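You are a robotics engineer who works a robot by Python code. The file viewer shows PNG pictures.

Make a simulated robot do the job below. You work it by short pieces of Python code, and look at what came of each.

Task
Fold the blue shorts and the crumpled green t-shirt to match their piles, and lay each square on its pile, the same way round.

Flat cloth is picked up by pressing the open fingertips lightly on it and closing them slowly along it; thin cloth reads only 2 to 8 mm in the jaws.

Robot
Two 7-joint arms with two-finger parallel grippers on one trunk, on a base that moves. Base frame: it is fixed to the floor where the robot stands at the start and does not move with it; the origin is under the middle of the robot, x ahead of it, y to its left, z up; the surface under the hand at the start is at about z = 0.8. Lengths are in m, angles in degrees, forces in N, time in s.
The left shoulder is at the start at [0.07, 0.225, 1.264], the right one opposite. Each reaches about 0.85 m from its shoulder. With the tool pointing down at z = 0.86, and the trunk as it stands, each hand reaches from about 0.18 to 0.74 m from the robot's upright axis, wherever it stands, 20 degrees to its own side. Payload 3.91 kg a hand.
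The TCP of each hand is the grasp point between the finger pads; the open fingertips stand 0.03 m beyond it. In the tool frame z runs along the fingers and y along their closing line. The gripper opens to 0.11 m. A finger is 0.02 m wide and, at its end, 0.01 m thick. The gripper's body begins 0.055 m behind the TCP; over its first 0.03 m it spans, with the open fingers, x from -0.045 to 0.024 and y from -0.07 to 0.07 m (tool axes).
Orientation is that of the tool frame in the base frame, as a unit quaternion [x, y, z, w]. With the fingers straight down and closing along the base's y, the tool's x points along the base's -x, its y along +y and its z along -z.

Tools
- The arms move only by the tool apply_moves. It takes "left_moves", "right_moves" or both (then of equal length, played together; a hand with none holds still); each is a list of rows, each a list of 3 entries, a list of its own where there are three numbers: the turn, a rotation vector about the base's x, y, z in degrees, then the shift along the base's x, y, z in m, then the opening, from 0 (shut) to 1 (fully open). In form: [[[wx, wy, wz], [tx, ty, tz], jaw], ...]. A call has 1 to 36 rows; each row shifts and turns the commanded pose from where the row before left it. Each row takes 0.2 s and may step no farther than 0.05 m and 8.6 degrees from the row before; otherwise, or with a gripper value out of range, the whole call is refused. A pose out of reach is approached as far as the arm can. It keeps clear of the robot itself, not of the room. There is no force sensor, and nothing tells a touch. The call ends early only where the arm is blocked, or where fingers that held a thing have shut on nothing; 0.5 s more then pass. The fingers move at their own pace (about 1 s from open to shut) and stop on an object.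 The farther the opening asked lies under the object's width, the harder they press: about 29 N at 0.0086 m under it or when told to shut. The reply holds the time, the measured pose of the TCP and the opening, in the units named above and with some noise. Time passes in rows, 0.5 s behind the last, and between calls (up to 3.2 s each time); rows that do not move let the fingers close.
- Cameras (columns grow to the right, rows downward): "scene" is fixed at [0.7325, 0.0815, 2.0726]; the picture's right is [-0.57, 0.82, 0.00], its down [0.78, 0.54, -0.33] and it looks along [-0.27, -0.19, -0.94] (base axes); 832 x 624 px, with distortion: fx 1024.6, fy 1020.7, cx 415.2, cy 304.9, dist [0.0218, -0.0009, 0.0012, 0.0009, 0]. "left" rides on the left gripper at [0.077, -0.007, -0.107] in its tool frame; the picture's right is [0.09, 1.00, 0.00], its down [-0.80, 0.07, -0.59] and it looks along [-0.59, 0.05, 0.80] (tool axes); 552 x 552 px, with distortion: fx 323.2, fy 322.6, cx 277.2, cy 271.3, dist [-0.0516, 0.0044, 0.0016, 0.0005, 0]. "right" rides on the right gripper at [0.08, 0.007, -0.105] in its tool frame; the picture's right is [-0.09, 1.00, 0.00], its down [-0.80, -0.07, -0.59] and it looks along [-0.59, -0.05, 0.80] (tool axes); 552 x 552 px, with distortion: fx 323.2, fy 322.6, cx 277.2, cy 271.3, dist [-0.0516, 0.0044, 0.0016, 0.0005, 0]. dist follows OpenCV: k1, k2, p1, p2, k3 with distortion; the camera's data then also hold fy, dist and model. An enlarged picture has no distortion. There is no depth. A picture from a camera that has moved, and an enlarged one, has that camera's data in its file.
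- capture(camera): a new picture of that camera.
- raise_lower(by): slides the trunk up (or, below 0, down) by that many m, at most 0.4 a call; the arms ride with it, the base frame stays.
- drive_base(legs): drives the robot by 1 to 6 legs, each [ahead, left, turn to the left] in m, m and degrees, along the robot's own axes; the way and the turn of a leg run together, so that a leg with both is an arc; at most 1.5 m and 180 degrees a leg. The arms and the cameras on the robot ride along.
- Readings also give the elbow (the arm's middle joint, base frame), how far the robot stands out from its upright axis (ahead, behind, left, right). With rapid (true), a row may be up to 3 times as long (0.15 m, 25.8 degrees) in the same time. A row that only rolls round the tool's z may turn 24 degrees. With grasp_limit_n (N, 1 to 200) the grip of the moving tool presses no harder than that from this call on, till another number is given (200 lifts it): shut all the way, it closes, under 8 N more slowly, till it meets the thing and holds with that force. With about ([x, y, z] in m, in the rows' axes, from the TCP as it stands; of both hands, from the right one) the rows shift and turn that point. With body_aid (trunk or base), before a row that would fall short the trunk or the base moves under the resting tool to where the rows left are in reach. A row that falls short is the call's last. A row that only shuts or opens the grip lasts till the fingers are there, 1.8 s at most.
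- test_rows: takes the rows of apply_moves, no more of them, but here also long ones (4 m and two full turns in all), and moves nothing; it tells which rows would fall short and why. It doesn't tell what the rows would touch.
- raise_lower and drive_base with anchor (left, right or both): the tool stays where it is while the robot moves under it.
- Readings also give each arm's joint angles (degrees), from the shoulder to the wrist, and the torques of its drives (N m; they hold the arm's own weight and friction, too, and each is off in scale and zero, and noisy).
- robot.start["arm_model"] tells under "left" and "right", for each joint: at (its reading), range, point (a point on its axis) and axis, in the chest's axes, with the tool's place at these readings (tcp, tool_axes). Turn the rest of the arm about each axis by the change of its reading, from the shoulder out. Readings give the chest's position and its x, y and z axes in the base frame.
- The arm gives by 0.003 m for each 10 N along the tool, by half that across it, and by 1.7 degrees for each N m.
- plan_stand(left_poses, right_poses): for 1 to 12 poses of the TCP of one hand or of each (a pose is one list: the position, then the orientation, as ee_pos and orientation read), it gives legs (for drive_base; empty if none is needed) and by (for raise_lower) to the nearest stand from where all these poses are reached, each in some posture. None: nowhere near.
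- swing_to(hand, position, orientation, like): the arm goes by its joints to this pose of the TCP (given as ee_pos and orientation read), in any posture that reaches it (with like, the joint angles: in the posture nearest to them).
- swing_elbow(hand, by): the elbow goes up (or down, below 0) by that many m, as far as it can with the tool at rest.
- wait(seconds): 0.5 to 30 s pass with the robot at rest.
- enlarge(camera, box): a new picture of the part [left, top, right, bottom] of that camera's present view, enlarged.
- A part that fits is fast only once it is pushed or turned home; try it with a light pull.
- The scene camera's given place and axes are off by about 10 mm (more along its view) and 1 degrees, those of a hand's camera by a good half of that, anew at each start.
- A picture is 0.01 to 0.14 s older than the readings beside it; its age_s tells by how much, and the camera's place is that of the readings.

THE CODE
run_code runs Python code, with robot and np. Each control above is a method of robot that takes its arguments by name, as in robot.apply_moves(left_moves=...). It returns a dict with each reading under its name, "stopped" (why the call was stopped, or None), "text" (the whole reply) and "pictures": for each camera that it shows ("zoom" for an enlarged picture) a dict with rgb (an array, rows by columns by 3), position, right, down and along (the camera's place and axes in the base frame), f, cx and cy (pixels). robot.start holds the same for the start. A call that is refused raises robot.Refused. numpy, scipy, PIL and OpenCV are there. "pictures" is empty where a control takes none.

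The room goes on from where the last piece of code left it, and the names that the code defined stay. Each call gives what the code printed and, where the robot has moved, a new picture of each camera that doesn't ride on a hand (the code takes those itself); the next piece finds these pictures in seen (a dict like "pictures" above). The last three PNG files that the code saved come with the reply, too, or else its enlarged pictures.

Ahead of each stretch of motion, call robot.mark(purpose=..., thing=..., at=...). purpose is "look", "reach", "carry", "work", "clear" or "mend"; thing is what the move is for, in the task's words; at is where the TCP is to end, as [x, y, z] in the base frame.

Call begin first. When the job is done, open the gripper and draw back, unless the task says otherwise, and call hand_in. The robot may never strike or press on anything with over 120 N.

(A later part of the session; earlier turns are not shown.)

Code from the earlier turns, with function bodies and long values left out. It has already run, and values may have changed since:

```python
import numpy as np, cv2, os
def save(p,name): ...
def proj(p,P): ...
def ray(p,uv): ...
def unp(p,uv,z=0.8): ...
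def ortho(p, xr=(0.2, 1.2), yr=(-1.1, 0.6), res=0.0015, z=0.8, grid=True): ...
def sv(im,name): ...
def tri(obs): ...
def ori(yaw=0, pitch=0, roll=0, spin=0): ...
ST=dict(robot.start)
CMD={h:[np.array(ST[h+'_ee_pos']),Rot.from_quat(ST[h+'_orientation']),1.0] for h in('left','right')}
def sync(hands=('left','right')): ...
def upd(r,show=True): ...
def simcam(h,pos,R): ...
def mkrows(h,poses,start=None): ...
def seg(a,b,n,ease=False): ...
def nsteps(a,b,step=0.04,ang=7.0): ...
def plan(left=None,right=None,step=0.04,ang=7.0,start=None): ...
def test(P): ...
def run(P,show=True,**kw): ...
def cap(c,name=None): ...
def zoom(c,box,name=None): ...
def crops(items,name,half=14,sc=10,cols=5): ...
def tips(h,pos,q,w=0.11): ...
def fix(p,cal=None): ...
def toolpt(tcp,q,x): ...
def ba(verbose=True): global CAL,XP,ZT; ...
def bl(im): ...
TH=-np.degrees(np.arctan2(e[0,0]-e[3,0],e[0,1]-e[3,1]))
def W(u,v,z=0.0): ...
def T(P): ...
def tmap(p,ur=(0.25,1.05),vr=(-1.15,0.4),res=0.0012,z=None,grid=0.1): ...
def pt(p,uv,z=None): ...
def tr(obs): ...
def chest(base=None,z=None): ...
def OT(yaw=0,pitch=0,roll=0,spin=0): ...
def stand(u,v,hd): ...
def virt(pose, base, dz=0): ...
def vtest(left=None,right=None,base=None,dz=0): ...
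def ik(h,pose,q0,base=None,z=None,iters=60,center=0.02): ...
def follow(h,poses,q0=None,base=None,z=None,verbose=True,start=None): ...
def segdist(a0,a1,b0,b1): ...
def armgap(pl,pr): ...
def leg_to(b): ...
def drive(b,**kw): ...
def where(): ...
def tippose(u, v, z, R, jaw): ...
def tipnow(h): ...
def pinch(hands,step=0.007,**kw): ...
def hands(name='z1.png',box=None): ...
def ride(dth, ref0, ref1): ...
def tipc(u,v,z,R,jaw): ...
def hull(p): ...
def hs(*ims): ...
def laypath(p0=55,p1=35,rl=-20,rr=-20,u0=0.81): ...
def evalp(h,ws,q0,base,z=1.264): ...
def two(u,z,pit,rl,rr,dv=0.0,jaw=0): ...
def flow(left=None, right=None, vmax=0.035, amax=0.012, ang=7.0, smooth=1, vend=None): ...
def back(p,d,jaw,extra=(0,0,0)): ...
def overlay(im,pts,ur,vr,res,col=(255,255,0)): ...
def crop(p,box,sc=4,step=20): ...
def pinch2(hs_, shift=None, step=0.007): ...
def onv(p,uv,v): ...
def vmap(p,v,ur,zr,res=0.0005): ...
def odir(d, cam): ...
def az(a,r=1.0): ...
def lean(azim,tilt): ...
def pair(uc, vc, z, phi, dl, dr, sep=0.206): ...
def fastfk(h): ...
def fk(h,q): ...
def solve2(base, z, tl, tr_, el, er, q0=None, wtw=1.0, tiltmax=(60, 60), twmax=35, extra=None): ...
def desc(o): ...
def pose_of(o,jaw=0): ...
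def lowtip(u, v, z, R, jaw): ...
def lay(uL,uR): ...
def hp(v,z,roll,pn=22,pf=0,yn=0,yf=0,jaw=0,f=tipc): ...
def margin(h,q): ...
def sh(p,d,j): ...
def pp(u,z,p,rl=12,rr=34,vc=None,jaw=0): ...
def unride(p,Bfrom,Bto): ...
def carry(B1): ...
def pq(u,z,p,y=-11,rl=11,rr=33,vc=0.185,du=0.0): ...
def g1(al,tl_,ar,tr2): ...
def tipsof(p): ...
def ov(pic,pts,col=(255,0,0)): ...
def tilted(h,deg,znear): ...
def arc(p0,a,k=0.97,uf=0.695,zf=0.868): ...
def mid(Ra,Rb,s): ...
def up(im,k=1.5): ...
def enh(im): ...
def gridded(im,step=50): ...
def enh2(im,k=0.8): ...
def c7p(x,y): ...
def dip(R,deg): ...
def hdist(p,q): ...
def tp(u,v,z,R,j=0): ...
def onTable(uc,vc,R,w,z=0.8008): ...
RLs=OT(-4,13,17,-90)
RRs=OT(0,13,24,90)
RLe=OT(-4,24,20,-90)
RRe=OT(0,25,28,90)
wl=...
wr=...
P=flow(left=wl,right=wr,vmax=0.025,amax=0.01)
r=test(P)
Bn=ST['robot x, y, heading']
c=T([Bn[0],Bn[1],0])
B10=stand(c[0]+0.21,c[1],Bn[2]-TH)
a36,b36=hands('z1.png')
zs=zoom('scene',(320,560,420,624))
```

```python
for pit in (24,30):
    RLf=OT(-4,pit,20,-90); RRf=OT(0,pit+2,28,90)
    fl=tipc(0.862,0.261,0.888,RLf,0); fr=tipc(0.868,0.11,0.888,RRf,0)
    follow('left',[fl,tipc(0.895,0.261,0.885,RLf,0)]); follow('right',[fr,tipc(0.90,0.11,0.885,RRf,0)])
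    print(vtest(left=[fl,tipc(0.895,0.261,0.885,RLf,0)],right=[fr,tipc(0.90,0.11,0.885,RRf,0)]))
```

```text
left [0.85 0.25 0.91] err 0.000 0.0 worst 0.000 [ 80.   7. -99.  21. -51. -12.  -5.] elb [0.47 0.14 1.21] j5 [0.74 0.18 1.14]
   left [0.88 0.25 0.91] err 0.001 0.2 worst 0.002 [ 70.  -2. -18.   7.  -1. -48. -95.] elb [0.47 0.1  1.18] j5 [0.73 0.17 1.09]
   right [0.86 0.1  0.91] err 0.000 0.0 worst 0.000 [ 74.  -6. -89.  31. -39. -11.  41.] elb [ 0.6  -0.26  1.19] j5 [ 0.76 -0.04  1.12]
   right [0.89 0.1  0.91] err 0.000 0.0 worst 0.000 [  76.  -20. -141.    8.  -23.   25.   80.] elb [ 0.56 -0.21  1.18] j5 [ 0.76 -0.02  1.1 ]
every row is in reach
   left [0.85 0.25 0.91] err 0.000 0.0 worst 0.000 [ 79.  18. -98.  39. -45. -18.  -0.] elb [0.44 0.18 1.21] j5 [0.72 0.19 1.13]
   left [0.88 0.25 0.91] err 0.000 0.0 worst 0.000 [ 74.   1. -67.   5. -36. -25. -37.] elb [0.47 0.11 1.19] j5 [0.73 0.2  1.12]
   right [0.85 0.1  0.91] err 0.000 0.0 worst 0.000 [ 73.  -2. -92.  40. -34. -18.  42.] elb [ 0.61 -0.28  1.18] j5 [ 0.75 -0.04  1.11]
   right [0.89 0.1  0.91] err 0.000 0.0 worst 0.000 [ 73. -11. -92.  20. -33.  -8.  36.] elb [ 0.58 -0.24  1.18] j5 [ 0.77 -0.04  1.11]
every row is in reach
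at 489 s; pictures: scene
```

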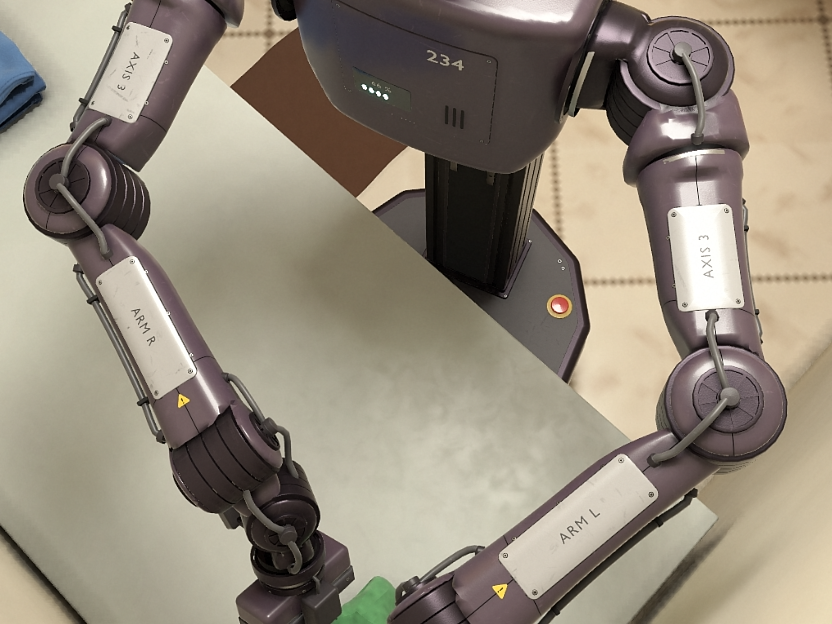

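```python
Bn=ST['robot x, y, heading']; c=T([Bn[0],Bn[1],0])
drive(stand(c[0]+0.04,c[1],Bn[2]-TH))
for h in CMD: CMD[h][2]=0.0
RLf=OT(-4,25,20,-90); RRf=OT(0,26,28,90)
wl=[tipc(0.85,0.262,0.93,RLf,0),tipc(0.855,0.262,0.897,RLf,0)]
wr=[tipc(0.85,0.11,0.932,RRf,0),tipc(0.86,0.11,0.897,RRf,0)]
P=flow(left=wl,right=wr,vmax=0.018,amax=0.008); run(P); where()
a37,b37=hands('z1.png')
sv(np.hstack([tmap(a37,(0.62,0.96),(0.05,0.35),0.0005,z=0.875,grid=0.02),tmap(b37,(0.62,0.96),(0.05,0.35),0.0005,z=0.875,grid=0.02)]),'z2.png')
```

```text
t 490.9 stopped None base [0.2042, -0.2587, 9.9] chest [0.212, -0.2569, 1.2668]
  left [0.8593, 0.1109, 0.9894] [0.736, 0.623, 0.259, 0.055] w 0.0036 q [88.4, 31.5, -95.4, 63.6, -63.0, -21.9, 8.9] elb [0.471, 0.159, 1.258]
  right [0.8212, -0.0403, 0.9905] [-0.65, 0.691, -0.006, 0.316] w 0.0049 q [78.4, 5.2, -83.4, 64.6, -53.0, -26.4, 59.5] elb [0.604, -0.424, 1.209]
stand [ 0.245 -0.221  0.   ] 19.6 out [0.74, 0.26, 0.44, 0.3]
t 493.5 stopped None base [0.2041, -0.2587, 9.9] chest [0.2106, -0.2567, 1.2668]
  left [0.8731, 0.106, 0.9229] [0.734, 0.622, 0.265, 0.062] w 0.0036 q [81.6, 26.9, -97.5, 55.4, -53.1, -22.3, 5.0] elb [0.482, 0.138, 1.224]
  right [0.8512, -0.0487, 0.9213] [-0.652, 0.687, -0.017, 0.321] w 0.0049 q [73.3, 2.5, -88.1, 53.2, -41.8, -22.6, 49.7] elb [0.595, -0.411, 1.181]
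left [0.8427 0.2518 0.9229] cmd [0.8424 0.2526 0.9225] w 0.0036 elb [0.45 0.22 1.22] tq [19.4, 0.11, 7.28, -0.58, 0.67, -0.4, 0.0]
right [0.8472 0.0956 0.9213] cmd [0.8484 0.0959 0.9208] w 0.0049 elb [ 0.66 -0.3   1.18] tq [18.52, -1.01, 7.35, 2.42, 1.03, -0.23, 0.07]
at 494 s; pictures: scene, z1.png, z2.png
```

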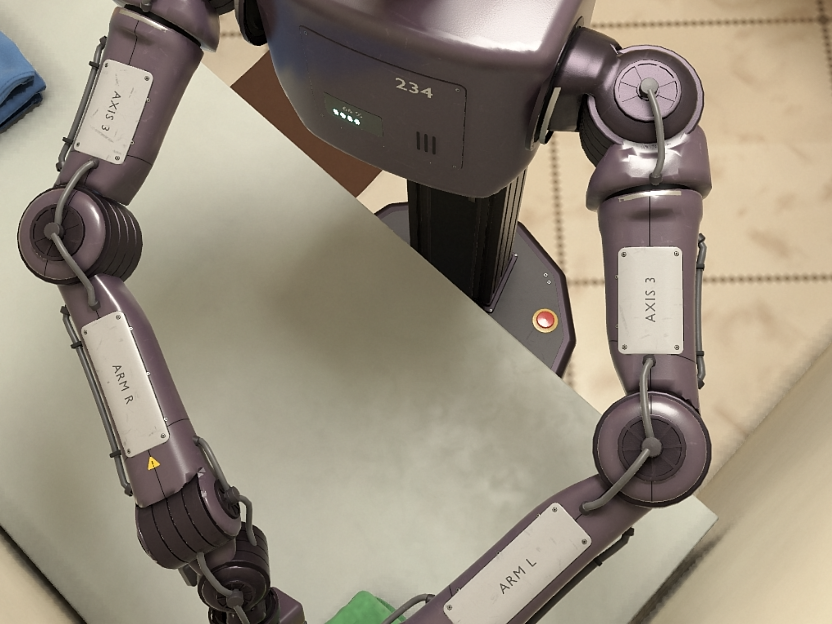

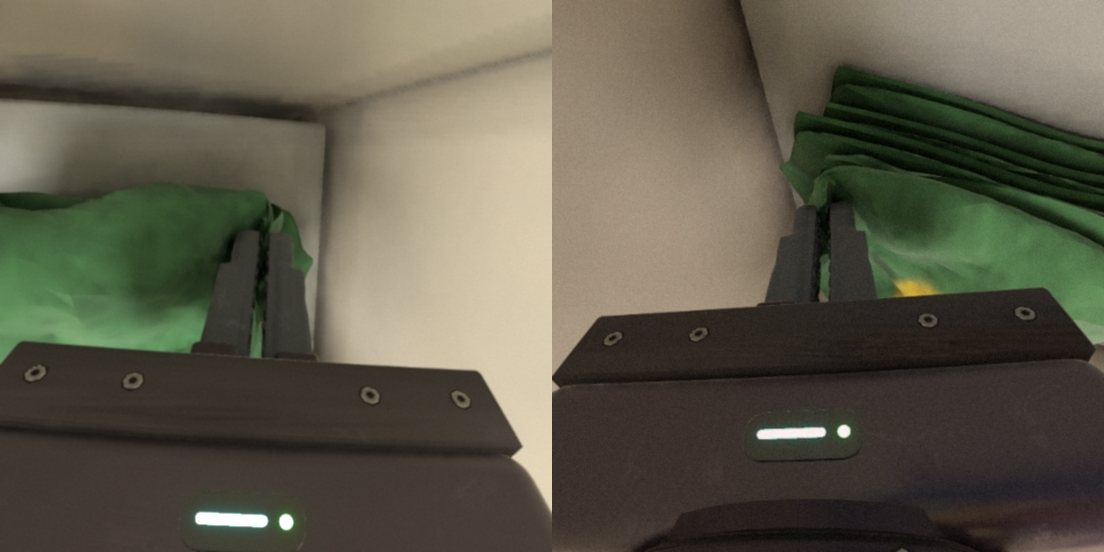

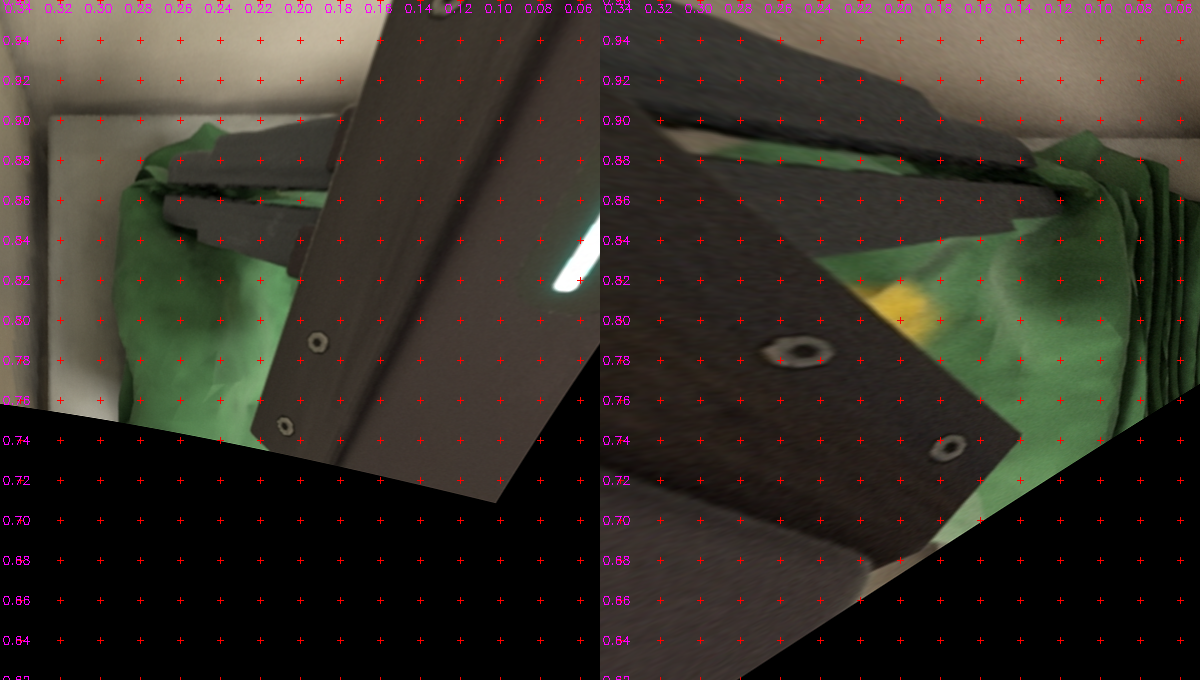

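```python
zs=zoom('scene',(320,560,420,624)); sv(gridded(zs['rgb']),'z1.png')
sv(tmap(zs,(0.66,0.74),(0.06,0.16),0.0002,z=0.875,grid=0.01),'z2.png')
z37=zoom('left',(180,150,360,330)); z37r=zoom('right',(200,100,380,280))
sv(np.hstack([enh2(z37['rgb']),enh2(z37r['rgb'])]),'z3.png')
```

```text
at 494 s; pictures: z1.png, z2.png, z3.png
```

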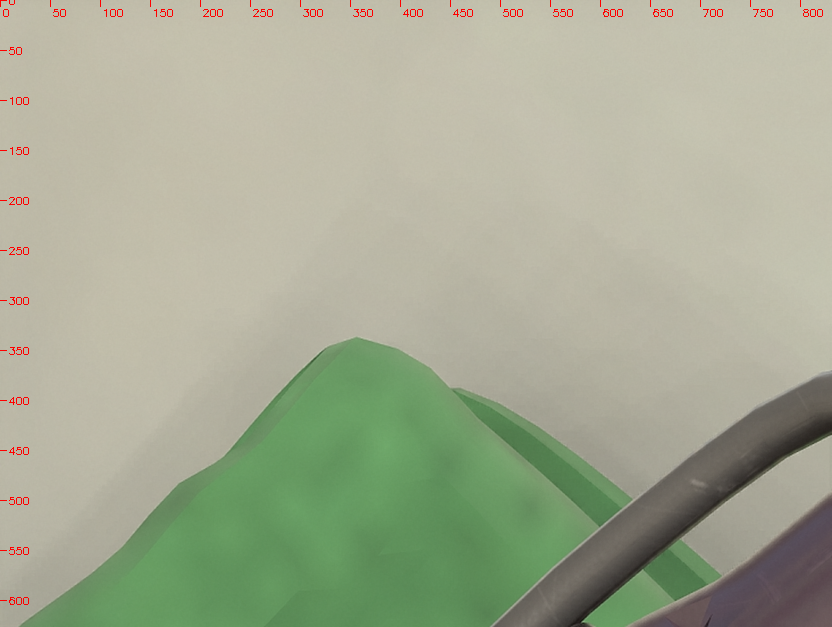

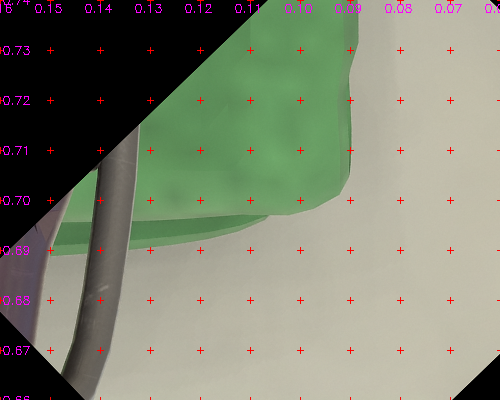

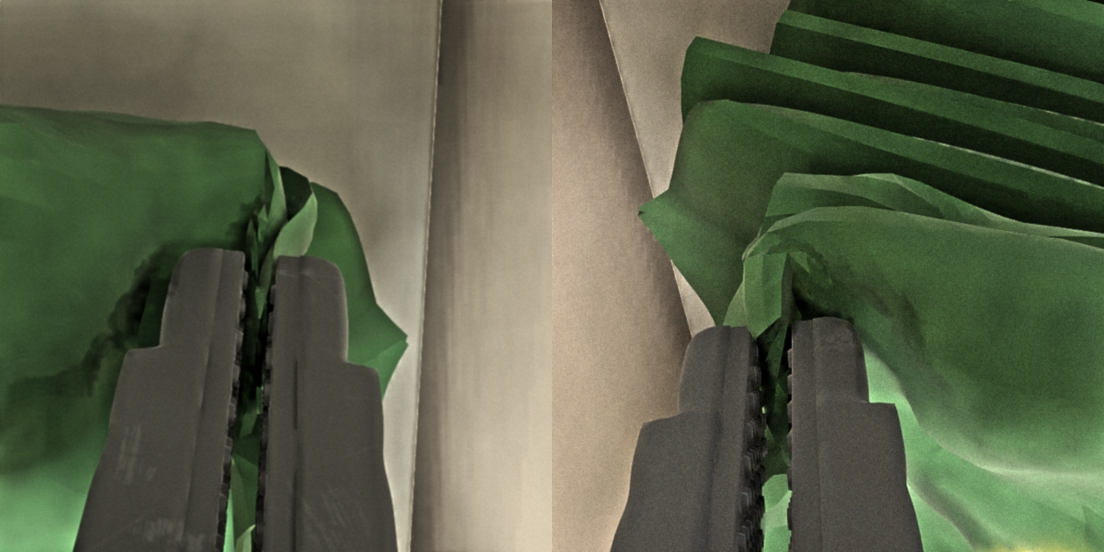

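```python
fl=tipc(0.857,0.258,0.888,RLf,0); fr=tipc(0.861,0.112,0.889,RRf,0)
Jo=0.03/0.11
def keepnear(p,w):
    ey=p[1].apply([0,1,0]); d=ey*(1 if T(ey)[0]>0 else -1)
    return (p[0]+d*(w-0.004)/2,p[1],w/0.11)
P={'left':[fl,keepnear(fl,0.014),keepnear(fl,0.03)],'right':[fr,keepnear(fr,0.014),keepnear(fr,0.03)]}
print(hull(P['left'][-1]).max(0),hull(P['right'][-1]).max(0))
robot.mark(purpose='clear',thing='green t-shirt',at=[float(x) for x in P['left'][-1][0]])
run(P); where()
z38=zoom('left',(160,130,380,350)); z38r=zoom('right',(180,90,400,310))
sv(np.hstack([enh2(z38['rgb']),enh2(z38r['rgb'])]),'z1.png')
```

```text
[0.89987734 0.31797379 1.07320897] [0.90763918 0.11182756 1.06763071]
t 494.7 stopped None base [0.2041, -0.2587, 9.9] chest [0.2106, -0.2566, 1.2668]
  left [0.8855, 0.0992, 0.9198] [0.734, 0.623, 0.264, 0.062] w 0.0296 q [81.1, 23.2, -97.4, 49.8, -52.7, -20.9, 3.5] elb [0.492, 0.122, 1.221]
  right [0.8636, -0.0484, 0.9196] [-0.652, 0.688, -0.017, 0.32] w 0.0298 q [73.5, 0.6, -88.0, 48.3, -41.4, -20.5, 47.7] elb [0.593, -0.401, 1.183]
left [0.8561 0.2472 0.9198] cmd [0.8562 0.2478 0.919 ] w 0.0296 elb [0.46 0.2  1.22] tq [20.55, 0.53, 6.43, -0.22, 0.85, -0.33, -0.07]
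right [0.8594 0.098  0.9196] cmd [0.8611 0.0979 0.9185] w 0.0298 elb [ 0.65 -0.3   1.18] tq [18.4, -1.44, 6.99, 2.05, 1.13, -0.14, 0.09]
at 495 s; pictures: scene, z1.png
```

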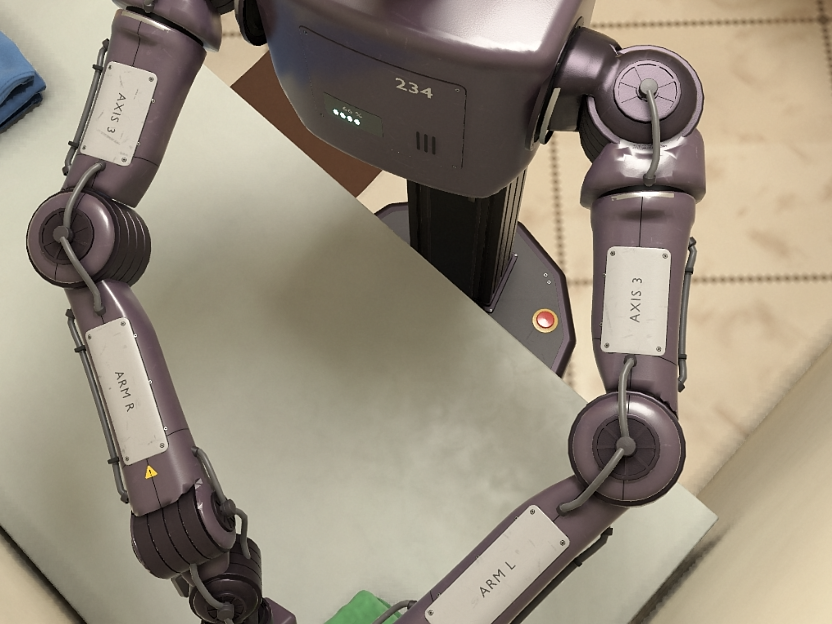

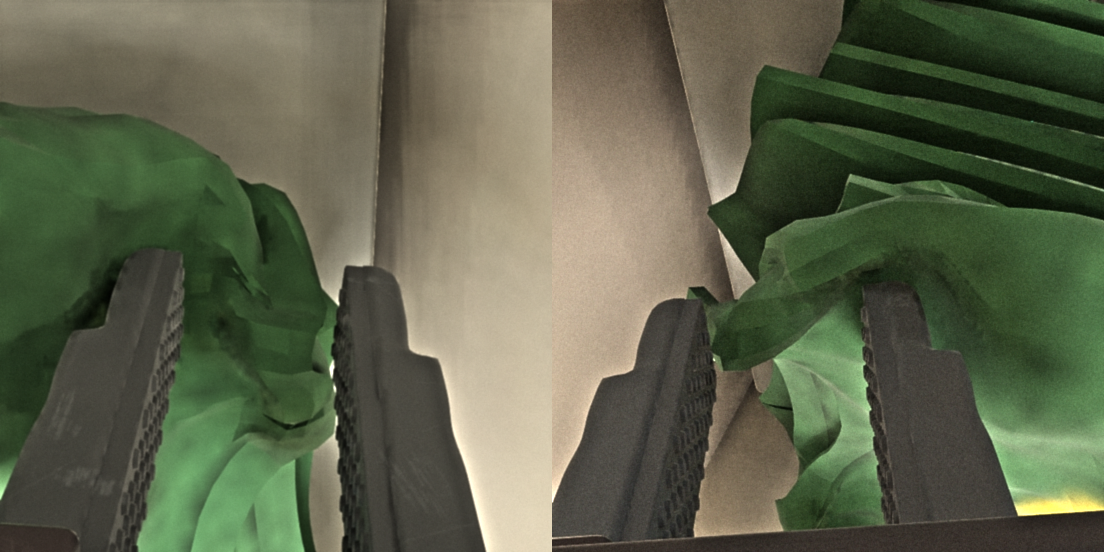

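```python
cl=tuple(CMD['left']); cr=tuple(CMD['right'])
lU=tipc(0.845,0.215,0.99,OT(-6,24,15,-90),0.05/0.11); rU=tipc(0.82,0.04,0.99,OT(0,22,18,90),0.05/0.11)
wl=[sh(cl,(0.012,0,0.008),Jo),sh(cl,(0.012,-0.005,0.04),0.035/0.11),lU]; wr=[sh(cr,(0.014,0,0.008),Jo),sh(cr,(0.012,-0.008,0.04),0.035/0.11),rU]
follow('left',wl)
P=flow(left=wl,right=wr,vmax=0.03,amax=0.01); r=test(P)
robot.mark(purpose='clear',thing='green t-shirt',at=[float(x) for x in lU[0]])
run(P); where()
a39,b39=hands('z1.png')
sv(tmap(a39,(0.64,0.96),(0.03,0.35),0.0005,z=0.88,grid=0.02),'z2.png')
```

```text
left [0.87 0.25 0.93] err 0.000 0.0 worst 0.000 [ 81.  19. -97.  42. -53. -19.   1.] elb [0.48 0.19 1.22] j5 [0.76 0.19 1.16]
   left [0.87 0.24 0.96] err 0.000 0.0 worst 0.000 [ 84.  20. -96.  46. -57. -20.   3.] elb [0.48 0.2  1.23] j5 [0.76 0.19 1.19]
   left [0.83 0.21 1.02] err 0.000 0.0 worst 0.000 [ 89.  29. -90.  64. -67. -19.   9.] elb [0.45 0.23 1.26] j5 [0.73 0.18 1.25]
every row is in reach
t 496.8 stopped None base [0.2041, -0.2587, 9.9] chest [0.2106, -0.257, 1.2673]
  left [0.8565, 0.0646, 1.0173] [0.758, 0.606, 0.227, 0.085] w 0.0498 q [90.1, 30.1, -92.1, 66.2, -67.1, -18.4, 10.0] elb [0.476, 0.153, 1.267]
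  right [0.8024, -0.1069, 1.017] [-0.647, 0.721, -0.046, 0.242] w 0.0496 q [82.3, 10.5, -80.4, 72.8, -71.5, -27.5, 70.5] elb [0.61, -0.451, 1.231]
left [0.8333 0.2082 1.0173] cmd [0.8325 0.2085 1.0165] w 0.0498 elb [0.44 0.23 1.27] tq [18.7, -0.2, 8.52, -0.38, 0.66, -0.2, -0.08]
right [0.8089 0.03   1.017 ] cmd [0.8093 0.0307 1.0165] w 0.0496 elb [ 0.68 -0.34  1.23] tq [17.88, -0.93, 8.81, 1.57, 0.59, -0.28, 0.03]
at 497 s; pictures: scene, z1.png, z2.png
```

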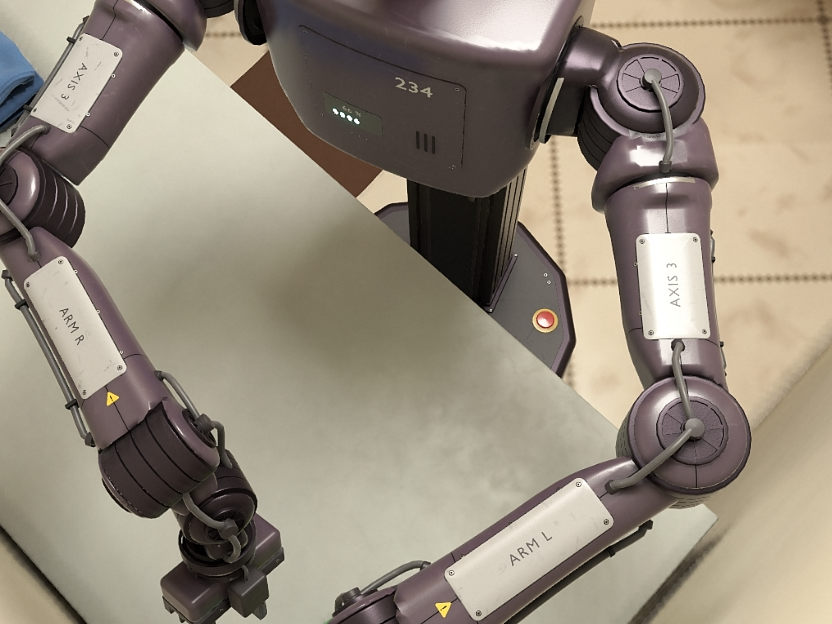

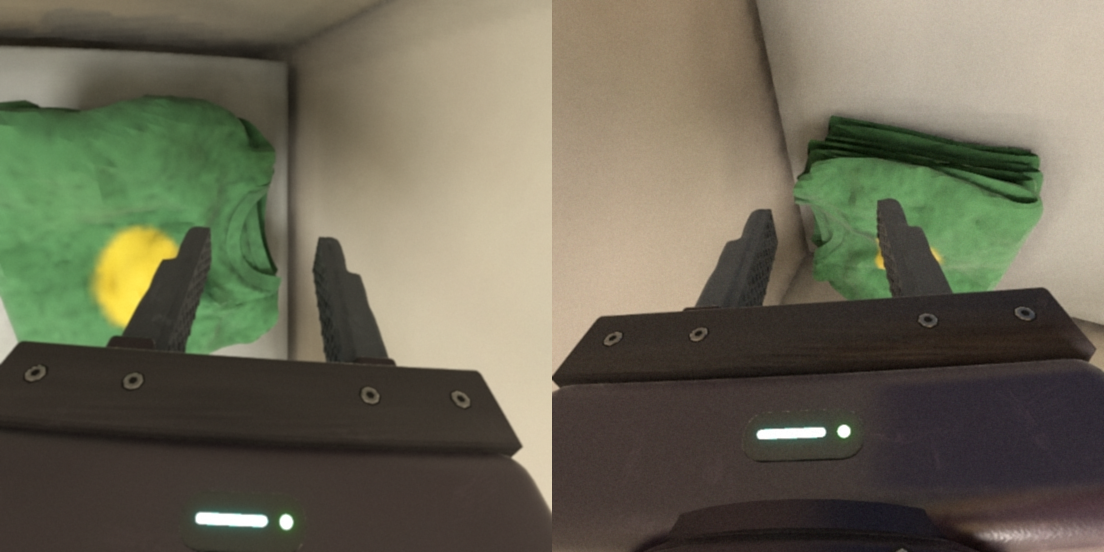

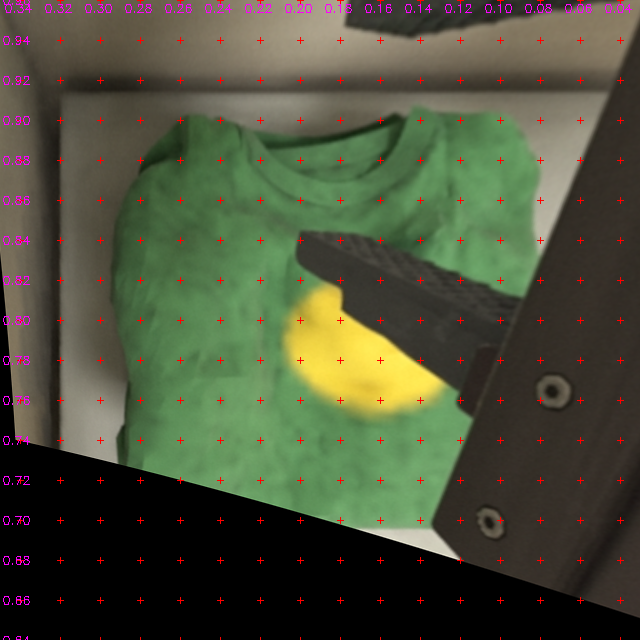

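```python
z39=zoom('left',(0,70,310,380)); z39r=zoom('right',(225,70,505,350))
sv(np.hstack([gridded(enh2(z39['rgb'],1.0)),gridded(enh2(z39r['rgb'],1.0))]),'z1.png')
print(T(a39['position']),T(b39['position']))
```

```text
[0.78283936 0.26130303 1.1283    ] [ 0.77345504 -0.07926067  1.083     ]
at 497 s; pictures: z1.png
```

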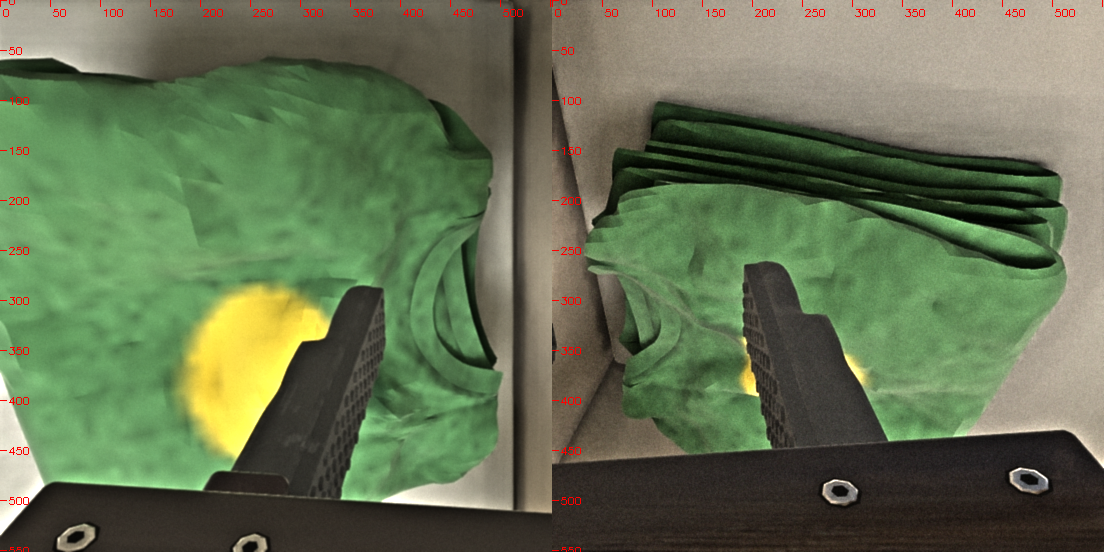

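```python
print('R neck',tr([(z39,(503,374)),(z39r,(36,266))]))
print('collar front low',tr([(z39,(412,310)),(z39r,(128,325))]))
print('L shoulder tip',tr([(z39,(492,160)),(z39r,(72,412))]))
print('print near',tr([(z39,(178,385)),(z39r,(318,378))]))
print('R corner',tr([(z39,(478,462)),(z39r,(70,198))]))
for z in(0.87,0.88,0.89):
    print(z,'left edge',[pt(z39,q,z)[0][:2].tolist() for q in[(20,62),(150,82),(280,58),(370,68),(425,98)]])
    print(z,'right edge',[pt(z39r,q,z)[0][:2].tolist() for q in[(100,186),(200,186),(300,204),(400,245),(505,262)]])
    print(z,'fold',[pt(z39r,q,z)[0][:2].tolist() for q in[(510,280),(470,345),(420,420)]],pt(z39,(5,335),z)[0][:2],pt(z39,(42,480),z)[0][:2])
print('pile right edge bottom',[pt(z39r,q,0.803)[0][:2].tolist() for q in[(106,101),(300,138),(490,165)]])
```

```text
R neck (array([0.9063, 0.143 , 0.881 ]), [[-2.2, -0.2], [-2.3, 0.2]])
collar front low (array([0.8595, 0.1844, 0.8719]), [[-2.5, -0.1], [-2.2, -0.1]])
L shoulder tip (array([0.8944, 0.256 , 0.8958]), [[-2.8, -0.3], [-1.9, 0.1]])
print near (array([0.7525, 0.1717, 0.8886]), [[-3.2, 0.6], [-2.3, -0.8]])
R corner (array([0.8834, 0.0937, 0.8843]), [[-10.2, -0.5], [-12.9, 0.7]])
0.87 left edge [[0.7304, 0.2914], [0.7679, 0.2861], [0.8151, 0.2955], [0.8509, 0.293], [0.8747, 0.2817]]
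0.87 right edge [[0.8679, 0.0942], [0.821, 0.086], [0.7786, 0.0873], [0.7363, 0.0994], [0.6976, 0.0992]]
0.87 fold [[0.6924, 0.1074], [0.6921, 0.1475], [0.6933, 0.2102]] [0.6984 0.197 ] [0.6918 0.1311]
0.88 left edge [[0.7327, 0.2906], [0.7687, 0.2854], [0.8141, 0.2945], [0.8486, 0.2921], [0.8714, 0.2812]]
0.88 right edge [[0.8634, 0.0865], [0.8186, 0.0787], [0.7781, 0.0799], [0.7377, 0.0914], [0.7007, 0.0912]]
0.88 fold [[0.6958, 0.0991], [0.6955, 0.1374], [0.6967, 0.1972]] [0.7019 0.1997] [0.6956 0.1364]
0.89 left edge [[0.7349, 0.2897], [0.7695, 0.2848], [0.8132, 0.2935], [0.8462, 0.2912], [0.8681, 0.2807]]
0.89 right edge [[0.8589, 0.0787], [0.8162, 0.0713], [0.7776, 0.0724], [0.7391, 0.0834], [0.7039, 0.0832]]
0.89 fold [[0.6992, 0.0907], [0.6989, 0.1272], [0.7, 0.1843]] [0.7055 0.2025] [0.6993 0.1417]
pile right edge bottom [[0.89, 0.0927], [0.7887, 0.0997], [0.7037, 0.1011]]
at 497 s; pictures: none, as the robot has not moved
```

```python
robot.mark(purpose='clear',thing='green t-shirt',at=[float(x) for x in W(0.54,0.19,1.04)])
cl=tuple(CMD['left']); cr=tuple(CMD['right'])
P=flow(left=[sh(cl,(0,-0.005,0.025),1.0)],right=[sh(cr,(0,-0.015,0.025),1.0)],vmax=0.012,amax=0.008); run(P,False)
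Bn=ST['robot x, y, heading']; c=T([Bn[0],Bn[1],0])
drive(stand(c[0]-0.28,c[1]-0.02,Bn[2]-TH)); where()
a40,b40=hands('z1.png')
z40=zoom('left',(240,90,480,330)); zb40=zoom('scene',(0,0,200,150))
sv(z40['rgb'],'z2.png'); sv(zb40['rgb'],'z3.png')
```

```text
t 500.7 stopped None base [-0.0778, -0.2306, 10.1] chest [-0.073, -0.2324, 1.2673]
  left [0.5722, 0.0839, 1.0424] [0.758, 0.606, 0.225, 0.087] w 0.1096 q [92.2, 29.7, -90.7, 66.5, -70.4, -17.8, 11.1] elb [0.194, 0.176, 1.278]
  right [0.5167, -0.0962, 1.0427] [-0.648, 0.721, -0.046, 0.24] w 0.11 q [84.1, 12.6, -78.2, 75.8, -75.6, -26.3, 72.4] elb [0.329, -0.438, 1.241]
stand [-0.038 -0.24   0.   ] 19.8 out [0.77, 0.26, 0.42, 0.34]
left [0.5498 0.1792 1.0424] cmd [0.5498 0.1792 1.0424] w 0.1096 elb [0.16 0.21 1.28] tq [18.61, -0.66, 8.42, -0.37, 0.81, -0.21, -0.11]
right [ 0.5255 -0.0077  1.0427] cmd [ 0.5255 -0.0077  1.0427] w 0.11 elb [ 0.4  -0.38  1.24] tq [17.29, -0.71, 8.66, 1.29, 0.8, -0.32, 0.06]
at 501 s; pictures: scene, z1.png, z2.png, z3.png
```

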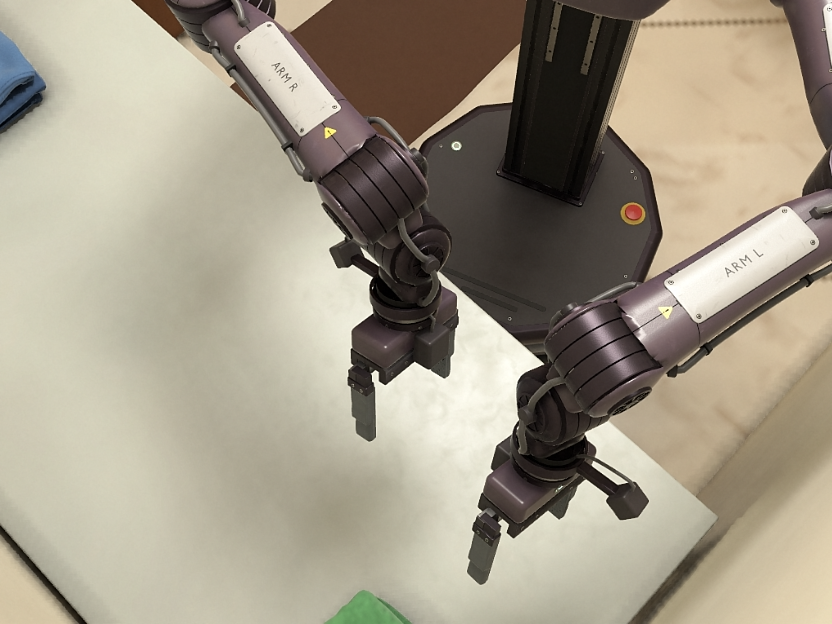

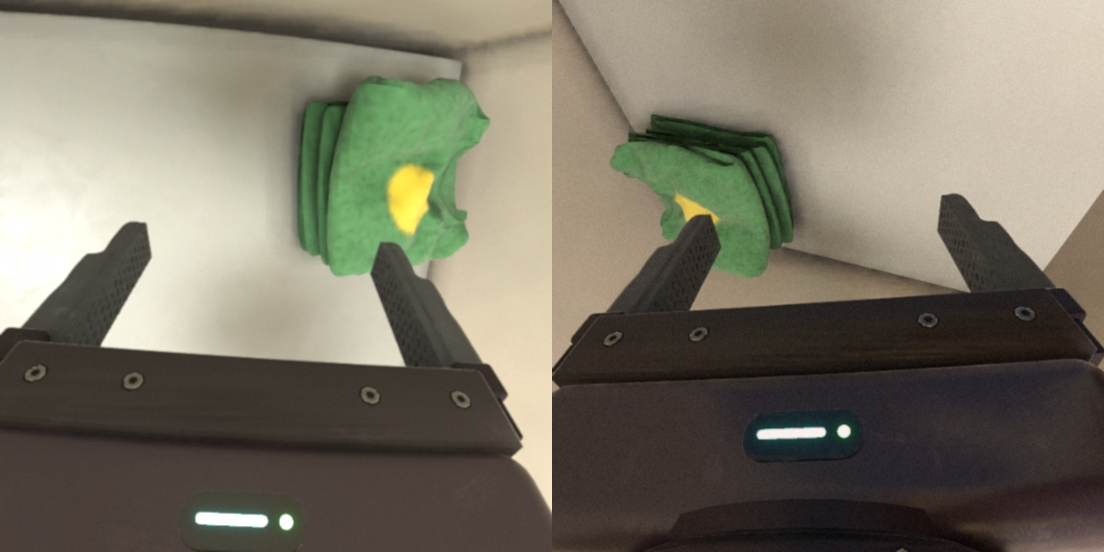

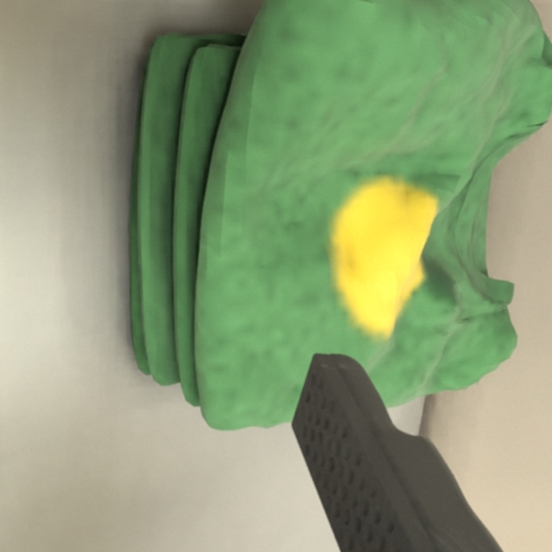

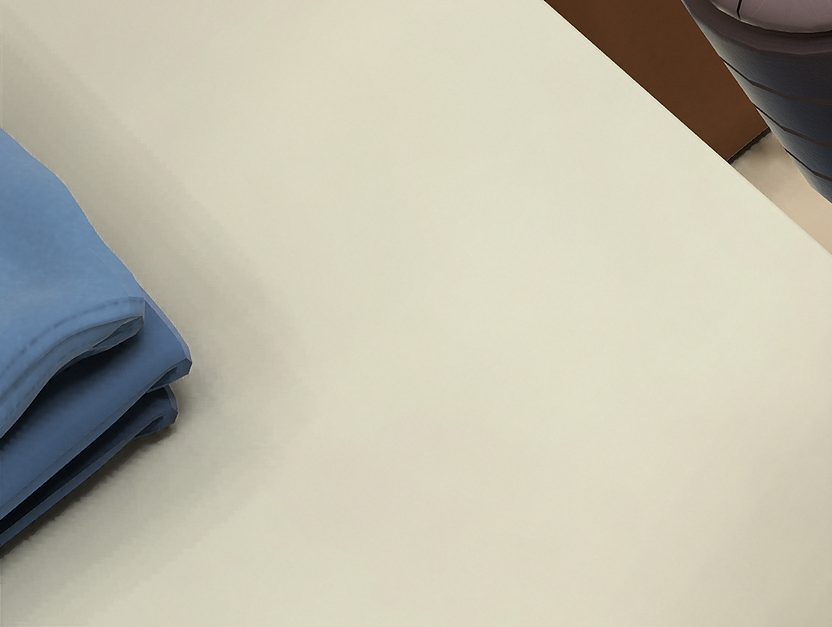

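```python
z41=zoom('left',(290,65,510,285)); z41r=zoom('right',(45,95,255,305))
sv(np.hstack([gridded(enh2(z41['rgb'],1.0)),gridded(enh2(z41r['rgb'],1.0))]),'z1.png')
print(T(a40['position']),T(b40['position']))
# plane sweep between the two left-camera views and the right one
def g(p,ur,vr,res,z):
    m=tmap(p,ur,vr,res,z=z,grid=0).astype(np.float32); l=np.log(m.mean(2)+5)
    return l-cv2.GaussianBlur(l,(0,0),6)
ur,vr,res=(0.68,0.92),(0.07,0.31),0.001
zsw=np.arange(0.855,0.925,0.002); sc=[]
for z in zsw:
    A=g(z39,ur,vr,res,z); Bq=g(z41,ur,vr,res,z); k=lambda x:cv2.GaussianBlur(x,(0,0),7)
    sc.append(k(A*Bq)/np.sqrt(k(A*A)*k(Bq*Bq)+1e-12))
sc=np.array(sc); Z=zsw[sc.argmax(0)]; Q=sc.max(0)
np.set_printoptions(linewidth=200)
print('v  ',[round(vr[1]-c*res,2) for c in range(20,240,20)])
for r_ in range(20,230,20): print(round(ur[1]-r_*res,2),['%.3f'%Z[r_,c] if Q[r_,c]>0.55 else '  -  ' for c in range(20,240,20)])
```

```text
[0.49942277 0.23258148 1.1533    ] [ 0.4903064  -0.11666141  1.1092    ]
v   [0.29, 0.27, 0.25, 0.23, 0.21, 0.19, 0.17, 0.15, 0.13, 0.11, 0.09]
0.9 ['  -  ', '  -  ', '  -  ', '  -  ', '  -  ', '  -  ', '  -  ', '  -  ', '  -  ', '  -  ', '  -  ']
0.88 ['0.885', '  -  ', '0.889', '  -  ', '  -  ', '  -  ', '  -  ', '  -  ', '0.887', '  -  ', '0.893']
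0.86 ['0.887', '  -  ', '  -  ', '  -  ', '  -  ', '  -  ', '  -  ', '0.855', '0.891', '0.893', '  -  ']
0.84 ['0.881', '  -  ', '  -  ', '  -  ', '  -  ', '  -  ', '0.911', '  -  ', '0.897', '  -  ', '  -  ']
0.82 ['  -  ', '  -  ', '  -  ', '  -  ', '  -  ', '  -  ', '  -  ', '  -  ', '  -  ', '  -  ', '  -  ']
0.8 ['0.857', '  -  ', '  -  ', '  -  ', '0.885', '  -  ', '  -  ', '  -  ', '  -  ', '  -  ', '  -  ']
0.78 ['  -  ', '  -  ', '  -  ', '  -  ', '0.881', '0.883', '  -  ', '0.921', '  -  ', '  -  ', '  -  ']
0.76 ['  -  ', '0.917', '  -  ', '  -  ', '0.881', '0.883', '0.895', '  -  ', '  -  ', '  -  ', '  -  ']
0.74 ['  -  ', '  -  ', '  -  ', '  -  ', '0.881', '0.881', '0.893', '  -  ', '  -  ', '  -  ', '  -  ']
0.72 ['  -  ', '  -  ', '0.865', '0.865', '  -  ', '  -  ', '  -  ', '  -  ', '  -  ', '  -  ', '  -  ']
0.7 ['  -  ', '  -  ', '  -  ', '0.865', '  -  ', '  -  ', '  -  ', '  -  ', '  -  ', '  -  ', '  -  ']
at 501 s; pictures: z1.png
```

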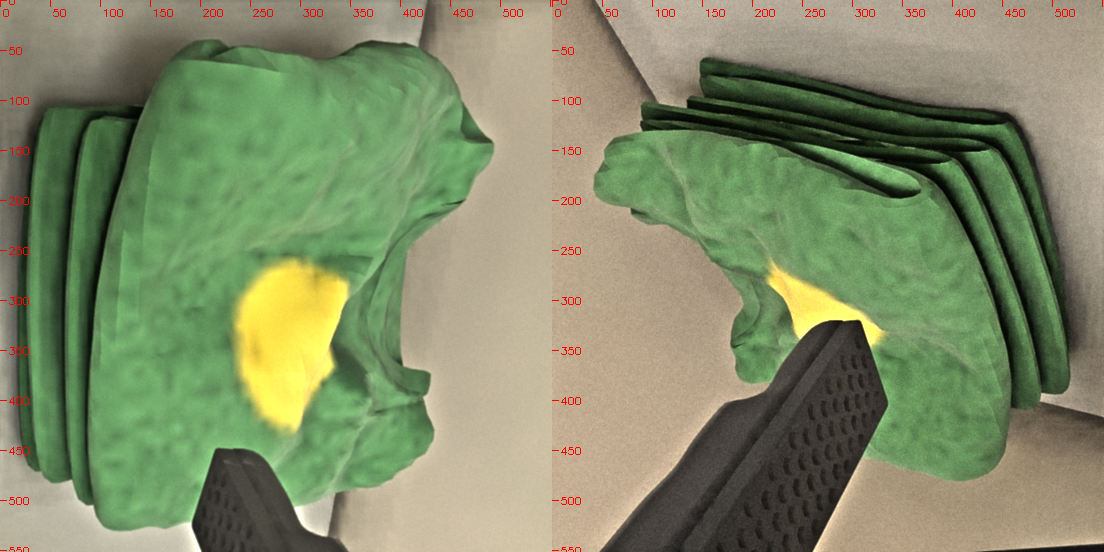

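Request:
hand_in()

```text
Handed in.
```

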